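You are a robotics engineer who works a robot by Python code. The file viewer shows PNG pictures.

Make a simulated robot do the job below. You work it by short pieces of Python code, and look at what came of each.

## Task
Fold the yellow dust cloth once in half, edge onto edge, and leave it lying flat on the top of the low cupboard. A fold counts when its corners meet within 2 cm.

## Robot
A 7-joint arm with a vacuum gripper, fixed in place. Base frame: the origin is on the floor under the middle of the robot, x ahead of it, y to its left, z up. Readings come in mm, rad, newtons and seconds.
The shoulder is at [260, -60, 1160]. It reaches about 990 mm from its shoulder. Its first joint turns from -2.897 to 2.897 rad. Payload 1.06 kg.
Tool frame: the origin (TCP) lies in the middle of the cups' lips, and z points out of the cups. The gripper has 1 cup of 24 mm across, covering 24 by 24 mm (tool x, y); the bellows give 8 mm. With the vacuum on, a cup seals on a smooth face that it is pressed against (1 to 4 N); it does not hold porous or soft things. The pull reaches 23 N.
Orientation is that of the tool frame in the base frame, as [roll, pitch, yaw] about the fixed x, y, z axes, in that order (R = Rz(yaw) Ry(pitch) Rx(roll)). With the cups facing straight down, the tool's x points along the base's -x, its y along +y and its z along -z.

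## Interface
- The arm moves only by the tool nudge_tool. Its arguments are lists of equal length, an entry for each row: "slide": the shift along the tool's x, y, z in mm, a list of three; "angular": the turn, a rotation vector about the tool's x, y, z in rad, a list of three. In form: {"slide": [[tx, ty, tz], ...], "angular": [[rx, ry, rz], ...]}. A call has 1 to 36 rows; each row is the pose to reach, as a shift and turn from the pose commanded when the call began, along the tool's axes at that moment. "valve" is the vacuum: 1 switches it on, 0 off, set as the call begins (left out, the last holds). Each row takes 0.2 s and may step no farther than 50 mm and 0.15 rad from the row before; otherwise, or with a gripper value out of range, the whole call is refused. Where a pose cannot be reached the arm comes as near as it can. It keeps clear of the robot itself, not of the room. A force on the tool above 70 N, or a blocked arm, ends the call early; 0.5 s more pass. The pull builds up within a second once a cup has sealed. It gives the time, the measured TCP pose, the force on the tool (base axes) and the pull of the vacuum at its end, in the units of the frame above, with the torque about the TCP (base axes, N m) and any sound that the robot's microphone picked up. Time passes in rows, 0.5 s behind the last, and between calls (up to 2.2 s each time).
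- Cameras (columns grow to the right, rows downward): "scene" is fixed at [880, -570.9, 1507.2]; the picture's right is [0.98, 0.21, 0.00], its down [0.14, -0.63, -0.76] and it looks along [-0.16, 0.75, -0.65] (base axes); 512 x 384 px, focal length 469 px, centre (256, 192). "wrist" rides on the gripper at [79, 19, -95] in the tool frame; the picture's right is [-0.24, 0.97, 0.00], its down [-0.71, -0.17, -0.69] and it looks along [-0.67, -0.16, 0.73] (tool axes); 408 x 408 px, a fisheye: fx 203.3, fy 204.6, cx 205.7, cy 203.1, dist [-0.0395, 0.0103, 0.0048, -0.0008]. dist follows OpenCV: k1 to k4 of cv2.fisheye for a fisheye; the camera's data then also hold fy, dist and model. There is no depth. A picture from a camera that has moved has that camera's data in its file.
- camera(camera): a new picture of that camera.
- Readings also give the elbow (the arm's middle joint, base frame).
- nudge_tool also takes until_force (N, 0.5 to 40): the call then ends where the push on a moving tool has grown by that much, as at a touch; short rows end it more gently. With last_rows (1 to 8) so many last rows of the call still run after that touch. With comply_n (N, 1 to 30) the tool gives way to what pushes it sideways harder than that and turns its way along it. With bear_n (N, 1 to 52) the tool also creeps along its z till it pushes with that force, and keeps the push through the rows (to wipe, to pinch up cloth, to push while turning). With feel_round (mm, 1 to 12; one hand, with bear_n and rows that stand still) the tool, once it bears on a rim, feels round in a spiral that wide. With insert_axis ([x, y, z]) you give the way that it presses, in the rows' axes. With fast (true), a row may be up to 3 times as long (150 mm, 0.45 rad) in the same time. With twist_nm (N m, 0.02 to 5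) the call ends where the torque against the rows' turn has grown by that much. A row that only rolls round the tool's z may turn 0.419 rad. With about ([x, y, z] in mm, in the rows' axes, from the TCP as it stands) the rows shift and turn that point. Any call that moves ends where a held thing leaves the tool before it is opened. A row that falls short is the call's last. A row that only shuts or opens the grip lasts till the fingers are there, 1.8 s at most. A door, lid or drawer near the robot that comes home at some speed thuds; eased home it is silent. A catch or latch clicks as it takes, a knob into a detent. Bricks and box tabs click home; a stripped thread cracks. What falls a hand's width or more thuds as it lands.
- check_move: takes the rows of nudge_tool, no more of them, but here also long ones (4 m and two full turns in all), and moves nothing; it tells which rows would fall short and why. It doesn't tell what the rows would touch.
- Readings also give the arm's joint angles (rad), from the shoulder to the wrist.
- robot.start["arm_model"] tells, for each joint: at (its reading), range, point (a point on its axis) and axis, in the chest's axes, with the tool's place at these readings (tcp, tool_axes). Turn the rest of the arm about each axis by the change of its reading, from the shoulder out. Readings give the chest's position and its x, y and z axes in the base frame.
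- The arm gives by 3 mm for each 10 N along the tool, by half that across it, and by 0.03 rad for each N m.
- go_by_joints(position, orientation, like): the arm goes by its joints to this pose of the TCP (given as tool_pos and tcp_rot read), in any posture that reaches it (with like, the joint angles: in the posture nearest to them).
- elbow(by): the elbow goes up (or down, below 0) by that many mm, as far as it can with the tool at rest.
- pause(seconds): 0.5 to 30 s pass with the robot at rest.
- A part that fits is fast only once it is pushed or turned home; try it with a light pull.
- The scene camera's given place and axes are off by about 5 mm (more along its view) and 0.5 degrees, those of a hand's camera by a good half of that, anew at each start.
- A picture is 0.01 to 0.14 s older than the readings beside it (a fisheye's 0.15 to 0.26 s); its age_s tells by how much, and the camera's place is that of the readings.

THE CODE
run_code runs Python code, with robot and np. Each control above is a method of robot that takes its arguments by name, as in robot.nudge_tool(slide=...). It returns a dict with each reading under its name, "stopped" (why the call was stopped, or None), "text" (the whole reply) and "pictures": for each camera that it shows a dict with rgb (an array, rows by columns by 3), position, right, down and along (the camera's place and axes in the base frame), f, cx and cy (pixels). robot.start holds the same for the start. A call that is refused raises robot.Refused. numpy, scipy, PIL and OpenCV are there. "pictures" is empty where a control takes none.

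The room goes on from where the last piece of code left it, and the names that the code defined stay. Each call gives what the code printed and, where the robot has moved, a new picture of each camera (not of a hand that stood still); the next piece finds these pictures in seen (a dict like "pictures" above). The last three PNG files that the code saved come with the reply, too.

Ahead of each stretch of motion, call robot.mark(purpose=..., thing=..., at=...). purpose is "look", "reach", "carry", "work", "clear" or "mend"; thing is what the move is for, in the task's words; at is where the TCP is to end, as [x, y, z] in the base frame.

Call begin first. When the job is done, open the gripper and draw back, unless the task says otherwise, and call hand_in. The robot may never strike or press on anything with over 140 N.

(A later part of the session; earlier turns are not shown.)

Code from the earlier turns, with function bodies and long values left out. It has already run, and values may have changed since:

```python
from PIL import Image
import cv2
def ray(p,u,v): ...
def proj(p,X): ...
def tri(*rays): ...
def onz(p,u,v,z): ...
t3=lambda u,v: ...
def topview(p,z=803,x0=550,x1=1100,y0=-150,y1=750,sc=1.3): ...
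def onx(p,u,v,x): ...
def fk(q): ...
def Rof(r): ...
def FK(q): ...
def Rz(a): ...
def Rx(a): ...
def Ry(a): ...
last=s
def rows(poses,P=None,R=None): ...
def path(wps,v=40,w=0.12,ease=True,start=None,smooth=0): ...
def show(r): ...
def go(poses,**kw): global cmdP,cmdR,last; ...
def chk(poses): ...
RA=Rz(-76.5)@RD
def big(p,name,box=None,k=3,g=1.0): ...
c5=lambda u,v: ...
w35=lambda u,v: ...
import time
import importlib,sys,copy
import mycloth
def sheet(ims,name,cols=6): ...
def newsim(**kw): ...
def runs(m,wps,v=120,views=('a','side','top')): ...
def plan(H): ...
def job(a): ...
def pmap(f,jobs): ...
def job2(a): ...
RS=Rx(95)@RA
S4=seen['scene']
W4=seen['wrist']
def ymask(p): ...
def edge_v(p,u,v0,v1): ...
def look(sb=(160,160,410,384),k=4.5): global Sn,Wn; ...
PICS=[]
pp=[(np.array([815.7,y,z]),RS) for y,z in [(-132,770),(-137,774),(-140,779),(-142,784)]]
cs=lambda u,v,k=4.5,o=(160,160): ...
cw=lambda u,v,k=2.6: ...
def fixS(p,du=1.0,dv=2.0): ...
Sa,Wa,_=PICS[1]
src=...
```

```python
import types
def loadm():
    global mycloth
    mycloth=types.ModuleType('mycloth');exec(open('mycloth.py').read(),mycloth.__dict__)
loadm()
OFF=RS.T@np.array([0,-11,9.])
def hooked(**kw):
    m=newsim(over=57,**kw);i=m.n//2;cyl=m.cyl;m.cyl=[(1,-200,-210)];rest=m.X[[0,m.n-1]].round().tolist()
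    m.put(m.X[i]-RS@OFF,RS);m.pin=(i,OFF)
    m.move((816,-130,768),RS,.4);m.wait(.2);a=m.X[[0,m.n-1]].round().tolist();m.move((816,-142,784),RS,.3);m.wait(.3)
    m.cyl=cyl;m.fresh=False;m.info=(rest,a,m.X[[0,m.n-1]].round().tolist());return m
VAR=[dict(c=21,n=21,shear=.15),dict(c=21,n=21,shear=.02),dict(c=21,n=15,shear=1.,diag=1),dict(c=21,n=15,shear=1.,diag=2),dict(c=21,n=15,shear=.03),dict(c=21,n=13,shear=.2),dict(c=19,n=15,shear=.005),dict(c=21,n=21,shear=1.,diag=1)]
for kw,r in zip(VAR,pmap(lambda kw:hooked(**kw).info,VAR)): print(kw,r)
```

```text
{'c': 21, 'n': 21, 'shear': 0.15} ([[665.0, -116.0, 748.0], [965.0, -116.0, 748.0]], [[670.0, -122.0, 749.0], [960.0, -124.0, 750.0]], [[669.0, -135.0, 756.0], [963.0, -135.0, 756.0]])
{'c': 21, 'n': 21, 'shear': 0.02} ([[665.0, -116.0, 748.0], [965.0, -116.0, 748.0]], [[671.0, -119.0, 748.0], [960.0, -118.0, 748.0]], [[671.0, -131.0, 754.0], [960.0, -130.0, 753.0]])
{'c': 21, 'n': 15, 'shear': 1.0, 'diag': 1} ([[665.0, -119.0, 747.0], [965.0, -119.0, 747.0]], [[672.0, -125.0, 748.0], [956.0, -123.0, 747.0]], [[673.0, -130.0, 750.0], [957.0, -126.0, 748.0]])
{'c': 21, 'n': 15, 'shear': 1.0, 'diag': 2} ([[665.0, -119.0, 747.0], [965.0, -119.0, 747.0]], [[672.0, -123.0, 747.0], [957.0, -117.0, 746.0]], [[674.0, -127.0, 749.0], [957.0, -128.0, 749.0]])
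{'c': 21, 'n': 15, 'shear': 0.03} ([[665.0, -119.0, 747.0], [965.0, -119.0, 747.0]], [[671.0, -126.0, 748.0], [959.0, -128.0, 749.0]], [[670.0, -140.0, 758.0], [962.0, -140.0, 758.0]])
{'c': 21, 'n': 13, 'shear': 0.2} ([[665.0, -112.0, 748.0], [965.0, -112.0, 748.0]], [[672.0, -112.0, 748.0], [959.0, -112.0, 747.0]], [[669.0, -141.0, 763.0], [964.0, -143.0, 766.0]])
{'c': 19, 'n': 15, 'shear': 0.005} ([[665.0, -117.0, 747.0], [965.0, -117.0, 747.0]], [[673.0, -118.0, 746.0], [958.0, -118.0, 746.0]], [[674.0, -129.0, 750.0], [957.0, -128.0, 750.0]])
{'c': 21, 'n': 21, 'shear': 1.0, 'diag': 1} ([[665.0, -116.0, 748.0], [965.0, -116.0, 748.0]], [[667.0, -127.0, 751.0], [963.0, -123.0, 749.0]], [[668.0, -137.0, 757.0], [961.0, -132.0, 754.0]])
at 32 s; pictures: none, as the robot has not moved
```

```python
def arc(H,yend=143):
    out=[]
    for a,ph in [(20,95),(45,90),(70,85),(95,75),(120,62),(140,50),(158,40),(172,30)]:
        y=(yend-153)/2-(yend+153)/2*np.cos(np.radians(a))*(.96 if a<150 else 1);z=808+H*np.sin(np.radians(a))
        R=Rx(ph)@RA;out.append((np.array([816,y,max(z,822)])-R@OFF,R))
    return out
def job3(a):
    H,kw=a;m=hooked(**kw);ims=[]
    for i,(P,R) in enumerate(arc(H)):
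        m.move(P,R,np.linalg.norm(P-m.P)/130)
        if i in(3,5,7): ims.append(m.draw('top' if i>3 else 'a',size=200,label=f'H{H} {list(kw.values())}'))
    m.wait(.2);m.pin=None;m.move(m.P+[0,-20,30],None,.4);m.wait(.2);ims.append(m.draw('top',size=200))
    return m.corners()[:,:2].tolist(),ims
V3=[dict(c=21,n=21,shear=.05),dict(c=21,n=15,shear=1.,diag=1),dict(c=21,n=15,shear=.02),dict(c=21,n=21,shear=1.,diag=1)]
jobs=[(H,kw) for H in (45,70,95,125) for kw in V3]
t=time.time();res=pmap(job3,jobs)
for j,r in zip(jobs,res): print(j,r[0])
sheet([im for r in res for im in r[1]],'sim2.png',8);print(time.time()-t)
```

```text
(45, {'c': 21, 'n': 21, 'shear': 0.05}) [[5.0, -4.0], [-5.0, -3.0]]
(45, {'c': 21, 'n': 15, 'shear': 1.0, 'diag': 1}) [[14.0, -42.0], [-59.0, -130.0]]
(45, {'c': 21, 'n': 15, 'shear': 0.02}) [[16.0, -172.0], [-21.0, -139.0]]
(45, {'c': 21, 'n': 21, 'shear': 1.0, 'diag': 1}) [[38.0, -19.0], [-45.0, -257.0]]
(70, {'c': 21, 'n': 21, 'shear': 0.05}) [[5.0, -1.0], [-4.0, -1.0]]
(70, {'c': 21, 'n': 15, 'shear': 1.0, 'diag': 1}) [[23.0, 8.0], [-6.0, -52.0]]
(70, {'c': 21, 'n': 15, 'shear': 0.02}) [[0.0, -0.0], [0.0, -0.0]]
(70, {'c': 21, 'n': 21, 'shear': 1.0, 'diag': 1}) [[1.0, -4.0], [-4.0, -1.0]]
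(95, {'c': 21, 'n': 21, 'shear': 0.05}) [[5.0, -1.0], [-4.0, -1.0]]
(95, {'c': 21, 'n': 15, 'shear': 1.0, 'diag': 1}) [[1.0, -5.0], [-16.0, -1.0]]
(95, {'c': 21, 'n': 15, 'shear': 0.02}) [[3.0, -2.0], [0.0, -4.0]]
(95, {'c': 21, 'n': 21, 'shear': 1.0, 'diag': 1}) [[17.0, -4.0], [-89.0, -191.0]]
(125, {'c': 21, 'n': 21, 'shear': 0.05}) [[6.0, -1.0], [-4.0, -1.0]]
(125, {'c': 21, 'n': 15, 'shear': 1.0, 'diag': 1}) [[1.0, -3.0], [-147.0, -156.0]]
(125, {'c': 21, 'n': 15, 'shear': 0.02}) [[1.0, -0.0], [1.0, -0.0]]
(125, {'c': 21, 'n': 21, 'shear': 1.0, 'diag': 1}) [[100.0, -137.0], [1.0, -33.0]]
97.4184422492981
at 32 s; pictures: sim2.png
```

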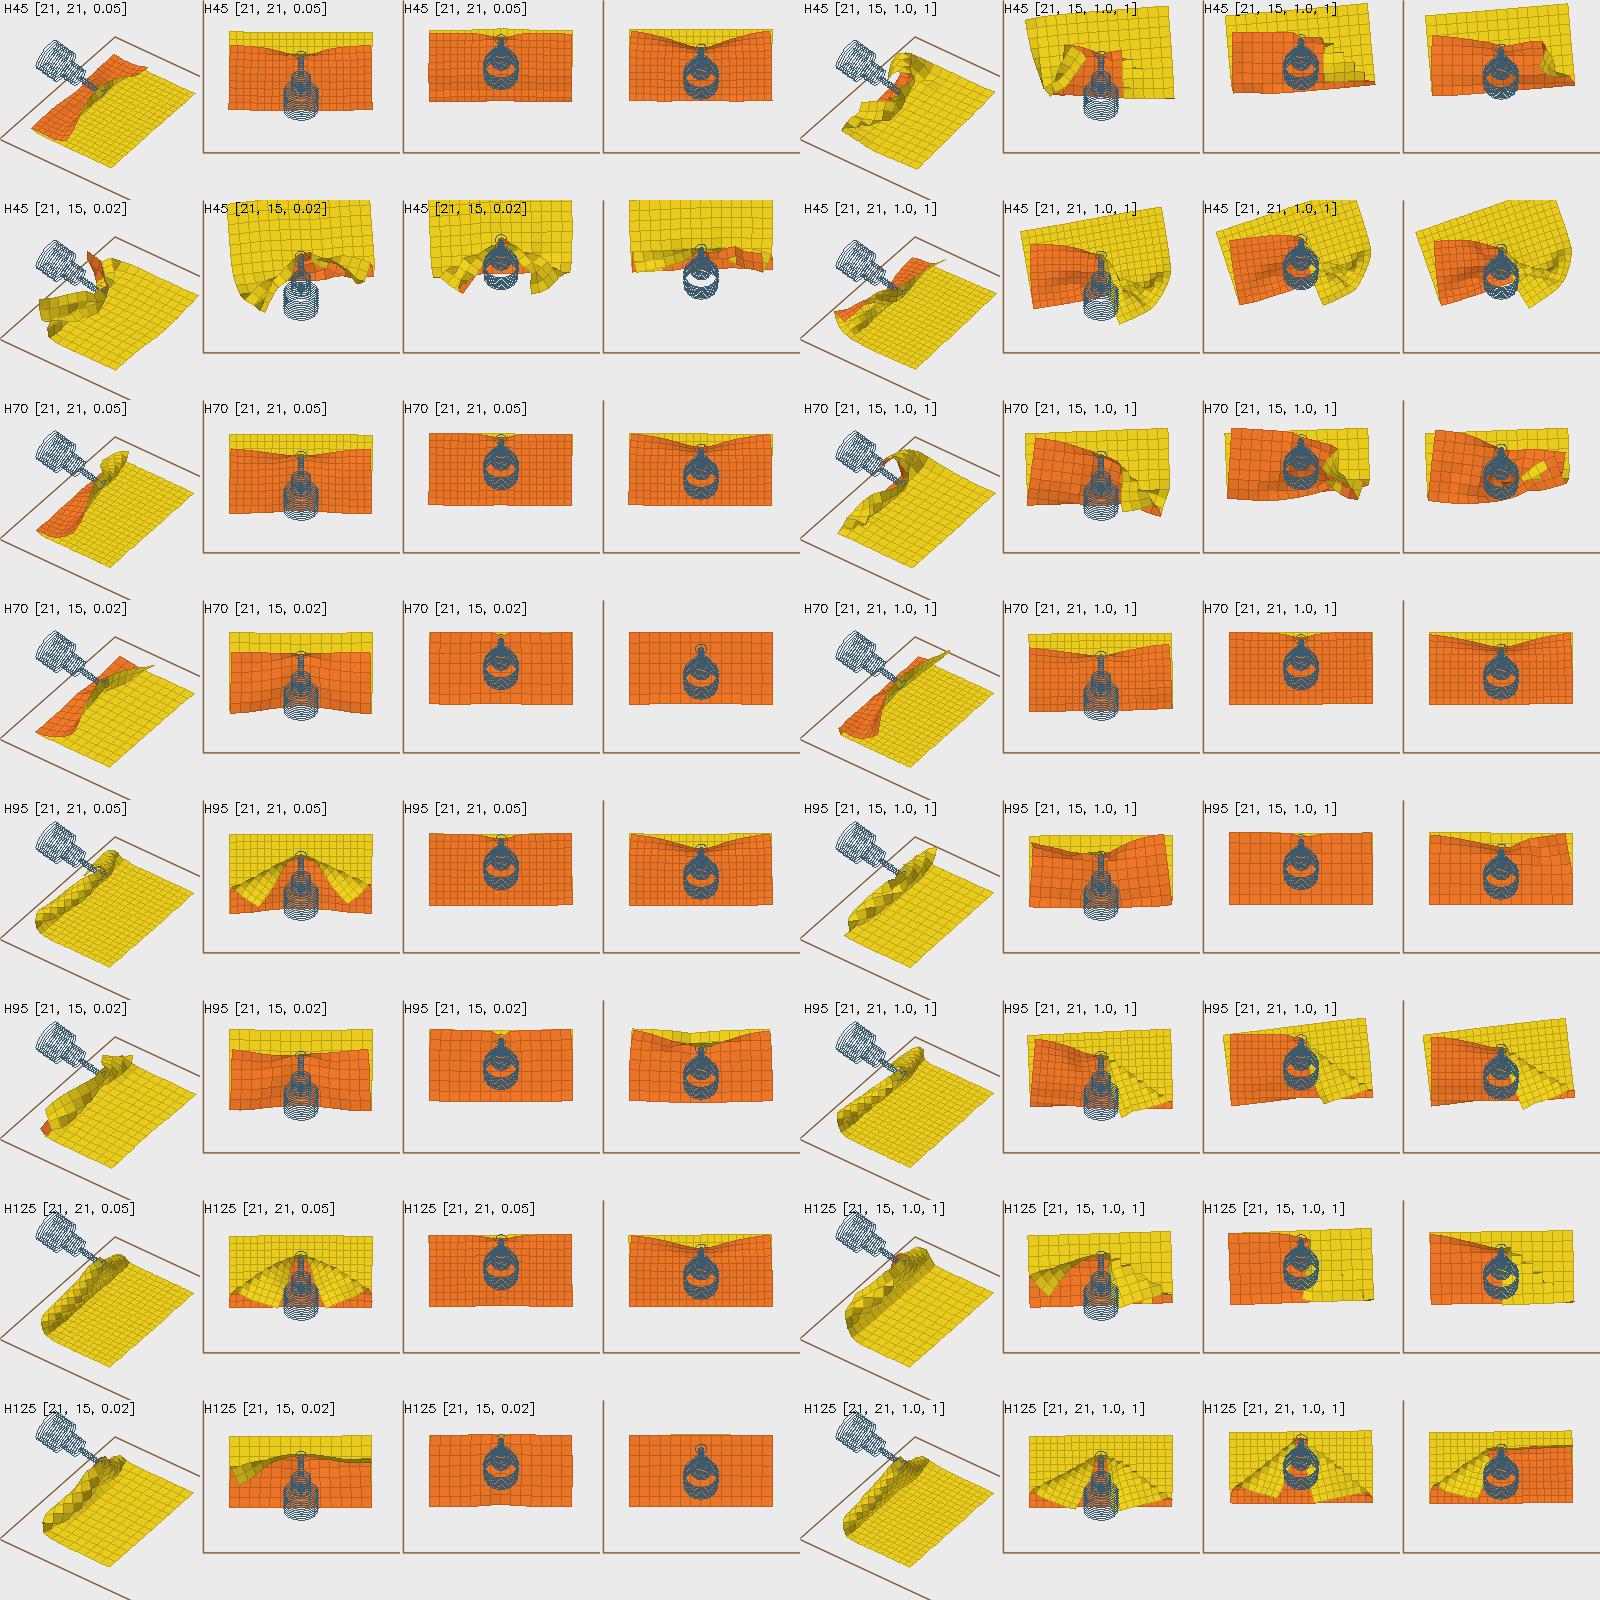

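```python
robot.mark(purpose="work",thing="yellow dust cloth",at=[816,-70,880])
pp=path([((815.7,-142,808),RS),((815.7,-130,838),Rx(94)@RA),((815.7,-105,865),Rx(91)@RA),((815.7,-70,880),Rx(87)@RA)],v=14,smooth=1)
print(len(pp));r=go(pp);look()
```

```text
11
t 35.0 pos [816.6, -68.6, 880.5] zaxis [-0.002  0.999 -0.052] F [-0.2, 0.0, -0.3] T [-0.01, -0.05, -0.01] pull 0.1 stop None
  q [0.689, 1.388, 0.606, 1.337, 0.756, 1.342, 0.463] elbow [589.2, -306.0, 1202.1]
at 35 s; pictures: scene, wrist, s.png, w.png
```

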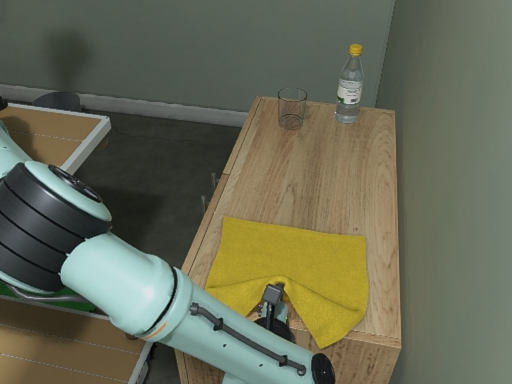

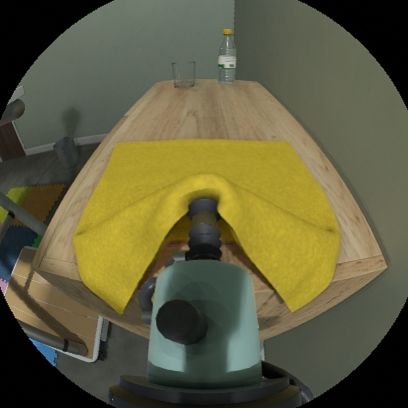

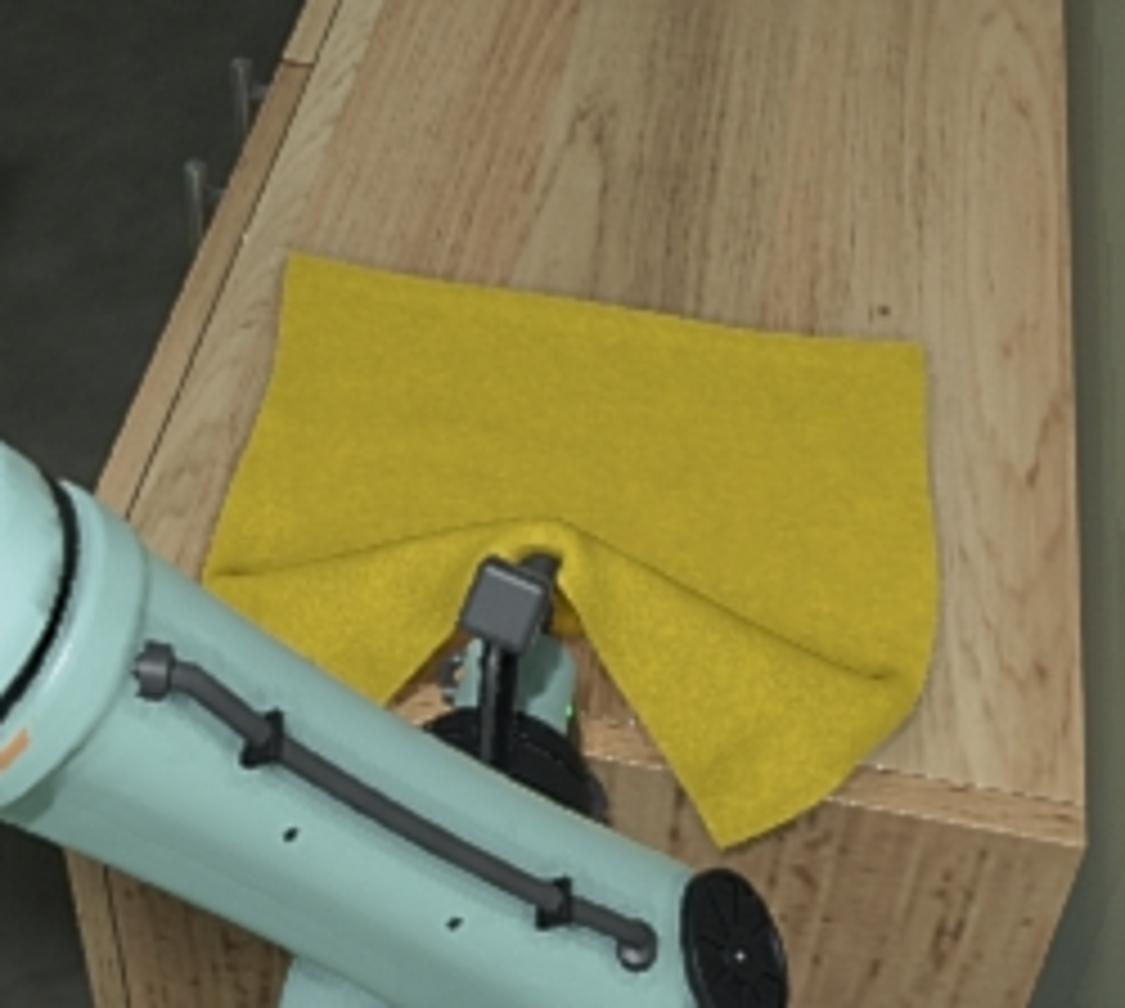

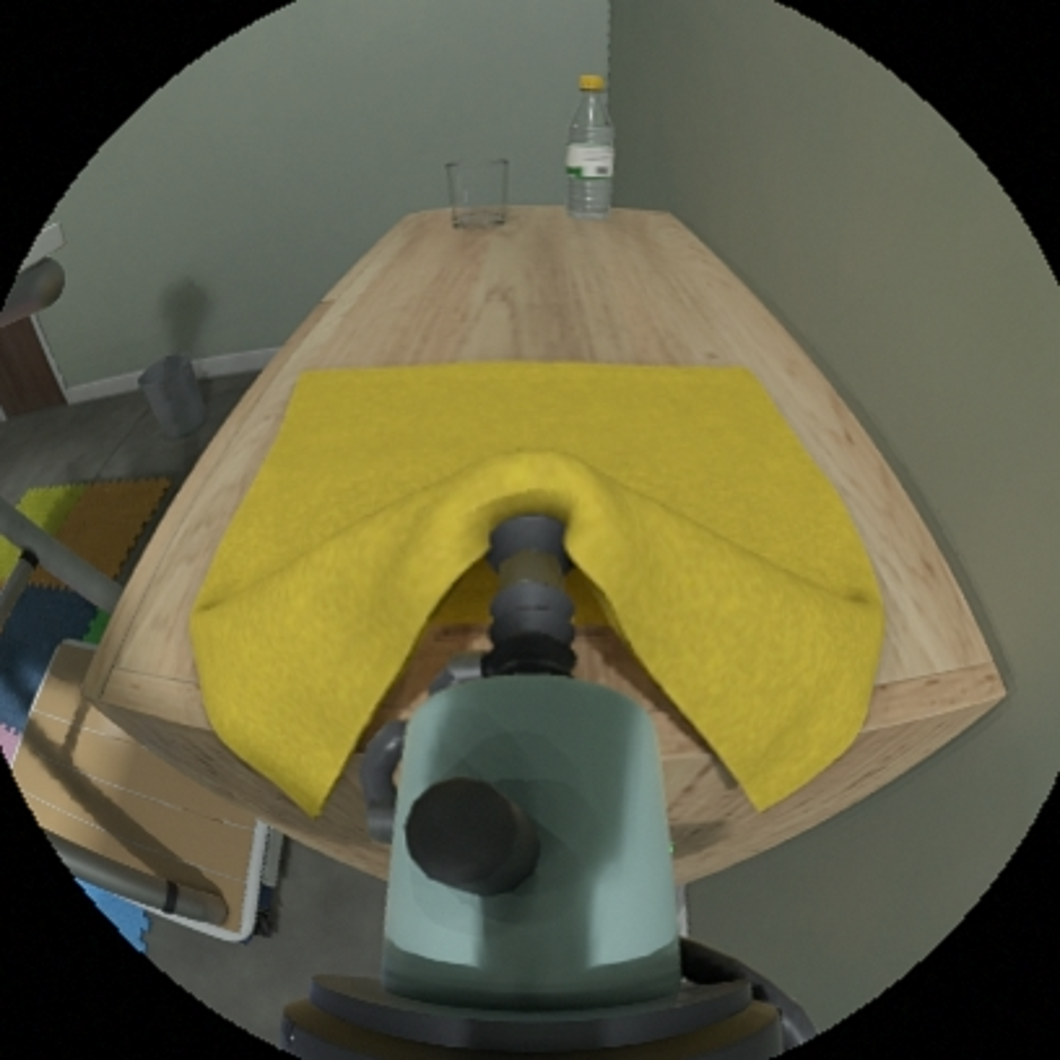

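```python
Sa,Wa,_=PICS[-1]
print('R corner',tri(ray(Wa,*cw(762,811)),ray(fixS(Sa),*cs(724,849))),'L on z=800',onz(Wa,*cw(319,818),800).round())
print('lift-off mid',onz(Wa,*cw(460,622),804).round(),onz(Wa,*cw(590,625),804).round())
print('far',onz(Wa,*cw(301,372),805).round(),onz(Wa,*cw(745,369),805).round(),onz(Wa,*cw(525,363),805).round())
DONE=[((816,-142,808),95),((816,-130,838),94),((816,-105,865),91),((816,-69,880),87)]
def rend(m,p,bg=True):
    im=p['rgb'].copy();k=1
    uv=proj(p,m.X);x=m.X[m.Q];nv=np.cross(x[:,2]-x[:,0],x[:,3]-x[:,1]);nv/=np.linalg.norm(nv,axis=1)[:,None];d=x.mean(1)-p['position']
    out=np.full_like(im,225)
    for i in np.argsort(-np.linalg.norm(d,axis=1)):
        col=np.array((240,210,30) if nv[i]@d[i]<0 else (240,120,40))*(.55+.45*abs(nv[i]@[.2,-.3,.93]));q=np.round(uv[m.Q[i]]*8).astype(np.int32)
        cv2.fillConvexPoly(out,q,col.tolist(),8,3);cv2.polylines(out,[q],True,(col*.8).tolist(),1,8,3)
    e=cv2.Canny(ymask(p).astype(np.uint8)*255,50,150)>0;out[e]=(0,0,255);return out
def upto(kw):
    m=hooked(**kw)
    for P,ph in DONE: m.move(P,Rx(ph)@RA,np.linalg.norm(P-m.P)/70)
    m.wait(.4);return m
def job4(kw):
    m=upto(kw);im=rend(m,Wa)[100:350,50:370].copy();cv2.putText(im,str(list(kw.values())),(3,12),0,.45,(0,0,0),1);return m.__dict__,im
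VAR=[dict(c=c,mut=mu,**k) for c,mu in ((21,.35),(17,.5)) for k in (dict(n=21,shear=.1),dict(n=21,shear=.01),dict(n=15,shear=.02),dict(n=21,shear=1.,diag=2))]
res=pmap(job4,VAR)
for kw,r in zip(VAR,res): print(kw,r[0]['X'][[0,kw['n']-1]].round().tolist())
sheet([r[1] for r in res],'sim3.png',4)
```

```text
R corner (array([ 896.9, -123.1,  787. ]), [0.7, 0.7]) L on z=800 [ 746. -129.  800.]
lift-off mid [788. -51. 804.] [836. -52. 804.]
far [653. 144. 805.] [958. 146. 805.] [809. 140. 805.]
{'c': 21, 'mut': 0.35, 'n': 21, 'shear': 0.1} [[729.0, -120.0, 780.0], [903.0, -125.0, 781.0]]
{'c': 21, 'mut': 0.35, 'n': 21, 'shear': 0.01} [[726.0, -124.0, 785.0], [932.0, -148.0, 832.0]]
{'c': 21, 'mut': 0.35, 'n': 15, 'shear': 0.02} [[720.0, -134.0, 805.0], [907.0, -130.0, 798.0]]
{'c': 21, 'mut': 0.35, 'n': 21, 'shear': 1.0, 'diag': 2} [[729.0, -118.0, 779.0], [901.0, -118.0, 780.0]]
{'c': 17, 'mut': 0.5, 'n': 21, 'shear': 0.1} [[733.0, -108.0, 777.0], [898.0, -106.0, 776.0]]
{'c': 17, 'mut': 0.5, 'n': 21, 'shear': 0.01} [[729.0, -110.0, 780.0], [901.0, -120.0, 782.0]]
{'c': 17, 'mut': 0.5, 'n': 15, 'shear': 0.02} [[737.0, -107.0, 780.0], [894.0, -108.0, 779.0]]
{'c': 17, 'mut': 0.5, 'n': 21, 'shear': 1.0, 'diag': 2} [[732.0, -114.0, 780.0], [899.0, -114.0, 779.0]]
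at 35 s; pictures: sim3.png
```

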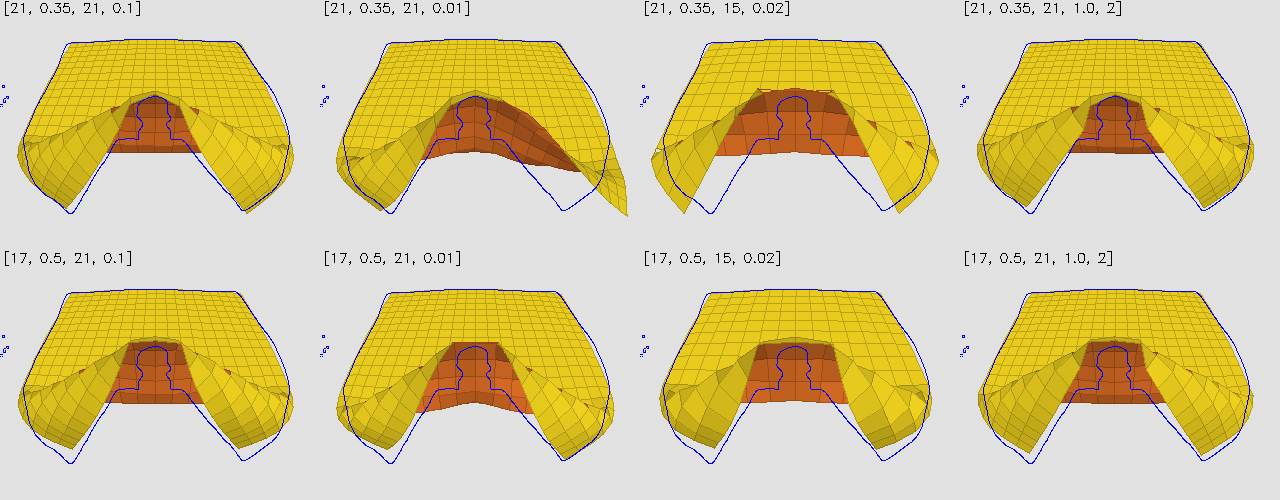

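```python
UP=RS.T@np.array([0,0,1.]);UP-=np.array([0,0,UP[2]]);UP/=np.linalg.norm(UP);LAT=RS.T@np.array([1.,0,0]);AX=np.array([0,0,1.])
src=open('mycloth.py').read()
src=src.replace("i,o=s.pin;tg=P+R@o;s.fpin=3e5*(tg-X[i])+200*((tg-s.P-s.R@o)/dt-V[i])","i,o=s.pin;tg=P+o@R.T;s.fpin=3e5*(tg-X[i])+200*((tg-s.P-o@s.R.T)/dt-V[i])")
open('mycloth.py','w').write(src);loadm()
def hooked2(kw):
    m=newsim(over=58,**kw);i=m.n//2;h=m.h;cyl=m.cyl;m.cyl=[(1,-200,-210)]
    o=np.array([-10*AX+8*UP]);m.put(m.X[i]-RS@o[0],RS);m.pin=(np.array([i]),o)
    m.move((816,-130,768),RS,.4);m.move((816,-142,784),RS,.3)
    ids=np.array([i-1,i,i+1,i+m.n]);o0=(m.X[ids]-m.P)@m.R
    o1=np.array([-11*AX-.82*h*LAT+(8-.57*h)*UP,-10*AX+8*UP,-11*AX+.82*h*LAT+(8-.57*h)*UP,(-10+.45*h)*AX+(8+.89*h)*UP])
    for k,(P,ph) in enumerate(DONE):
        for j in range(4):
            f=min(1,(k*4+j+1)/10);m.pin=(ids,o0+(o1-o0)*f)
            if j==0: P0=m.P.copy()
            m.move(P0+(np.array(P)-P0)*(j+1)/4,Rx(ph)@RA if j==3 else None,.1)
        if k==0: m.cyl=cyl
    m.pin=(ids[:3],o1[:3]);m.wait(.4);return m
def job5(kw):
    m=hooked2(kw);im=rend(m,Wa)[100:350,50:370].copy();cv2.putText(im,str(list(kw.values())),(3,12),0,.45,(0,0,0),1);return m.__dict__,im
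VAR=[dict(c=c,mut=.4,**k) for c in (21,18) for k in (dict(n=21,shear=.1),dict(n=21,shear=.015),dict(n=25,shear=.05),dict(n=21,shear=1.,diag=2))]
res=pmap(job5,VAR);STATES=[r[0] for r in res]
for kw,r in zip(VAR,res): print(kw,r[0]['X'][[0,kw['n']-1]].round().tolist())
sheet([r[1] for r in res],'sim3.png',4)
```

```text
{'c': 21, 'mut': 0.4, 'n': 21, 'shear': 0.1} [[737.0, -115.0, 785.0], [892.0, -115.0, 784.0]]
{'c': 21, 'mut': 0.4, 'n': 21, 'shear': 0.015} [[737.0, -116.0, 782.0], [896.0, -120.0, 784.0]]
{'c': 21, 'mut': 0.4, 'n': 25, 'shear': 0.05} [[731.0, -115.0, 774.0], [901.0, -119.0, 776.0]]
{'c': 21, 'mut': 0.4, 'n': 21, 'shear': 1.0, 'diag': 2} [[733.0, -113.0, 776.0], [897.0, -117.0, 779.0]]
{'c': 18, 'mut': 0.4, 'n': 21, 'shear': 0.1} [[738.0, -106.0, 780.0], [892.0, -103.0, 780.0]]
{'c': 18, 'mut': 0.4, 'n': 21, 'shear': 0.015} [[729.0, -112.0, 774.0], [902.0, -113.0, 774.0]]
{'c': 18, 'mut': 0.4, 'n': 25, 'shear': 0.05} [[731.0, -105.0, 771.0], [900.0, -108.0, 771.0]]
{'c': 18, 'mut': 0.4, 'n': 21, 'shear': 1.0, 'diag': 2} [[732.0, -107.0, 773.0], [903.0, -115.0, 775.0]]
at 35 s; pictures: sim3.png
```

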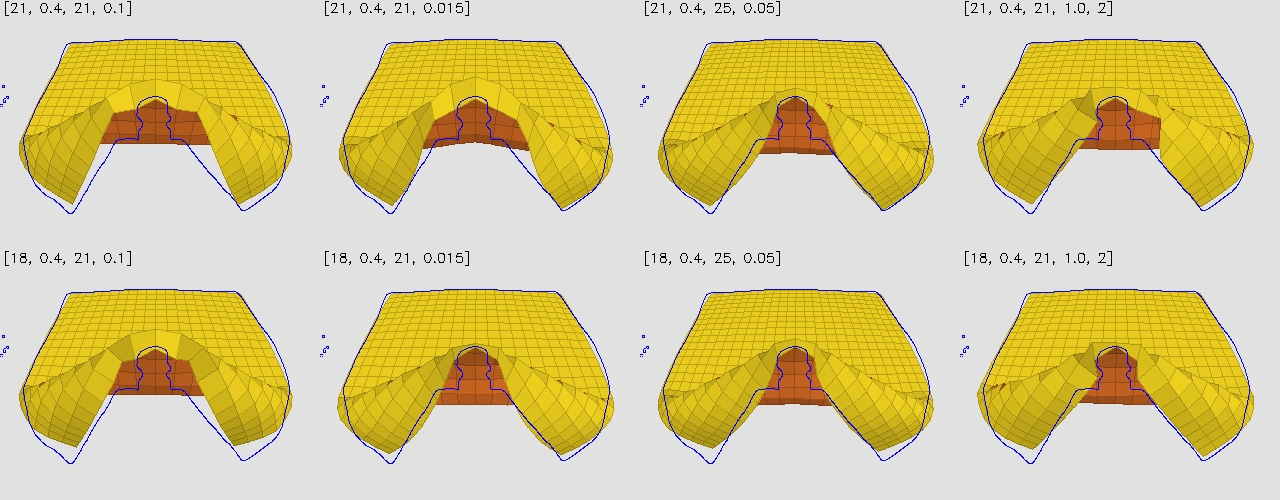

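```python
def fromstate(d):
    m=mycloth.Sim.__new__(mycloth.Sim);m.__dict__=copy.deepcopy(d);return m
OPT=dict(A=[(-25,872,68),(25,855,48),(80,838,28),(130,822,5)],B=[(-20,892,75),(30,888,55),(80,868,35),(130,825,5)],C=[(-20,882,82),(40,872,72),(95,850,60),(128,826,45)])
def job6(a):
    k,o=a;m=fromstate(STATES[k]);ims=[]
    for i,(y,z,ph) in enumerate(OPT[o]):
        P=np.array([816,y,z]);m.move(P,Rx(ph)@RA,np.linalg.norm(P-m.P)/90)
        if i>0: ims.append(m.draw('top',size=200,label=f'{k}{o}'))
    m.wait(.2);m.pin=None;m.cyl=[(1,-200,-210)];m.wait(.5);ims.append(m.draw('top',size=200))
    return m.corners()[:,:2].tolist(),round(m.X[-5,1]),ims
jobs=[(k,o) for o in 'ABC' for k in (0,1,2,4)]
t=time.time();res=pmap(job6,jobs)
for j,r in zip(jobs,res): print(j,r[:2])
sheet([im for r in res for im in r[2]],'sim4.png',8);print(time.time()-t)
```

```text
(0, 'A') ([[0.0, -0.0], [0.0, -0.0]], 147)
(1, 'A') ([[2.0, -0.0], [1.0, -1.0]], 147)
(2, 'A') ([[0.0, 1.0], [0.0, 0.0]], 144)
(4, 'A') ([[0.0, -0.0], [0.0, -0.0]], 144)
(0, 'B') ([[1.0, -0.0], [1.0, -1.0]], 146)
(1, 'B') ([[-2.0, -0.0], [-2.0, 0.0]], 145)
(2, 'B') ([[-0.0, 0.0], [-1.0, 1.0]], 144)
(4, 'B') ([[3.0, 1.0], [5.0, -19.0]], 146)
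(0, 'C') ([[0.0, -1.0], [0.0, -1.0]], 145)
(1, 'C') ([[99.0, -163.0], [-99.0, -161.0]], 147)
(2, 'C') ([[1.0, 0.0], [1.0, -0.0]], 144)
(4, 'C') ([[0.0, -0.0], [0.0, -1.0]], 145)
69.07542157173157
at 35 s; pictures: sim4.png
```

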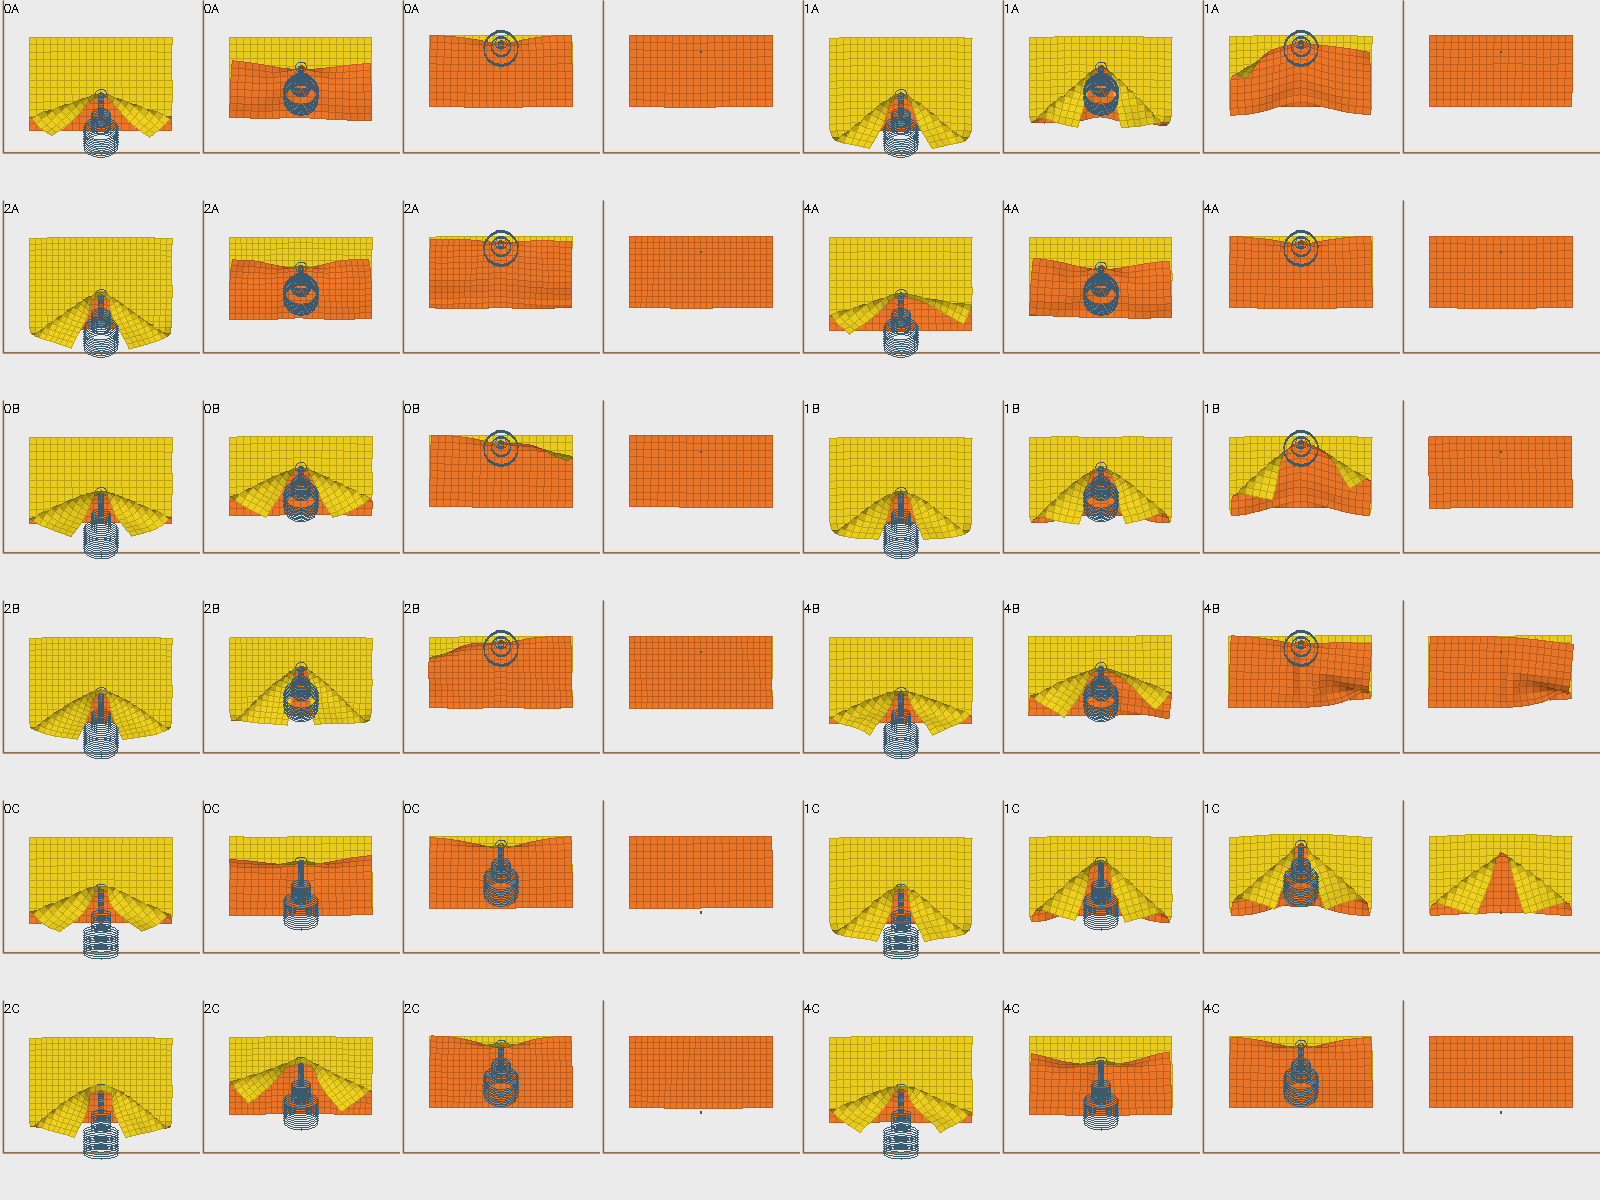

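```python
robot.mark(purpose="work",thing="yellow dust cloth",at=[814,35,857])
pp=path([((815,-25,876),Rx(69)@RA),((814,35,857),Rx(47)@RA)],v=14,w=.09,smooth=1)
print(len(pp));r=go(pp);look()
```

```text
10
t 37.9 pos [813.9, 37.4, 857.2] zaxis [-0.002  0.733 -0.68 ] F [0.3, 1.3, -0.2] T [-0.03, 0.0, 0.02] pull 0.0 stop None
  q [0.312, 1.072, 0.421, 1.628, 0.747, 0.7, 0.604] elbow [628.6, -162.3, 1322.0]
at 38 s; pictures: scene, wrist, s.png, w.png
```

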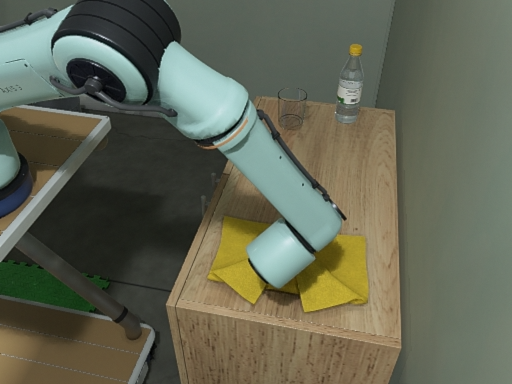

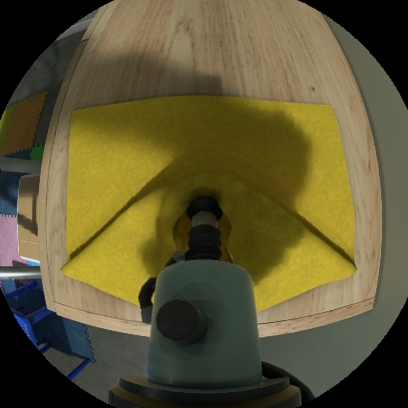

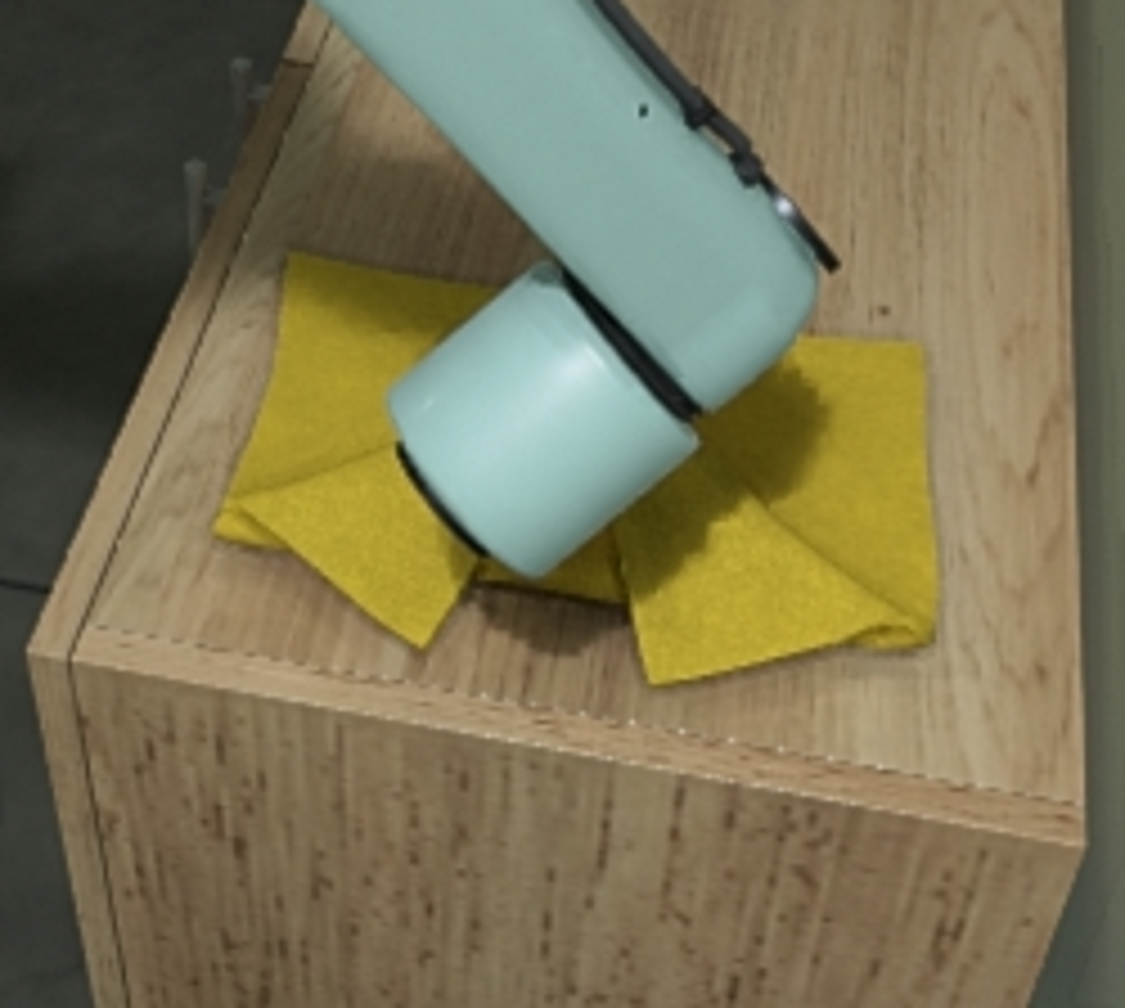

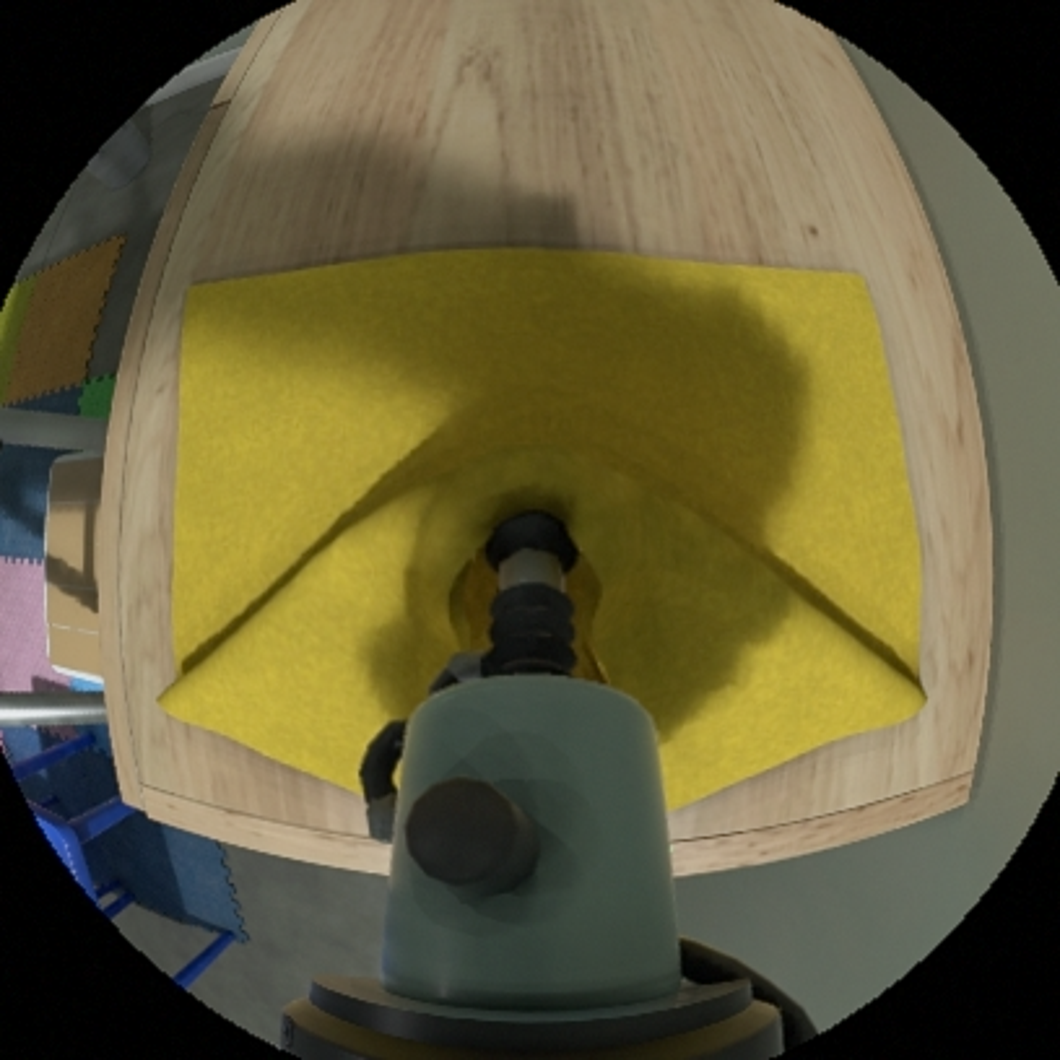

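```python
Sa,Wa,_=PICS[-1];Sf=fixS(Sa)
for n,a in dict(fL=(222,538),fL2=(262,547),fM1=(490,581),fM2=(610,600),fR2=(880,647),fR=(930,643),cL=(424,648),cR=(650,685),farL=(289,253),farR=(921,343)).items(): print(n,onz(Sf,*cs(*a),807).round())
Image.fromarray(topview(Sf,z=807,x0=600,x1=1040,y0=-120,y1=200,sc=2.6)).save('top.png')
Image.fromarray(topview(Wa,z=807,x0=600,x1=1040,y0=-120,y1=200,sc=2.6)).save('top2.png')
big(Wa,'w2.png',(120,130,290,300),6,.5)
```

```text
fL [676. -35. 807.]
fL2 [694. -36. 807.]
fM1 [790. -33. 807.]
fM2 [840. -32. 807.]
fR2 [948. -32. 807.]
fR [968. -26. 807.]
cL [770. -71. 807.]
cR [861. -70. 807.]
farL [658. 139. 807.]
farR [958. 142. 807.]
at 38 s; pictures: top.png, top2.png, w2.png
```

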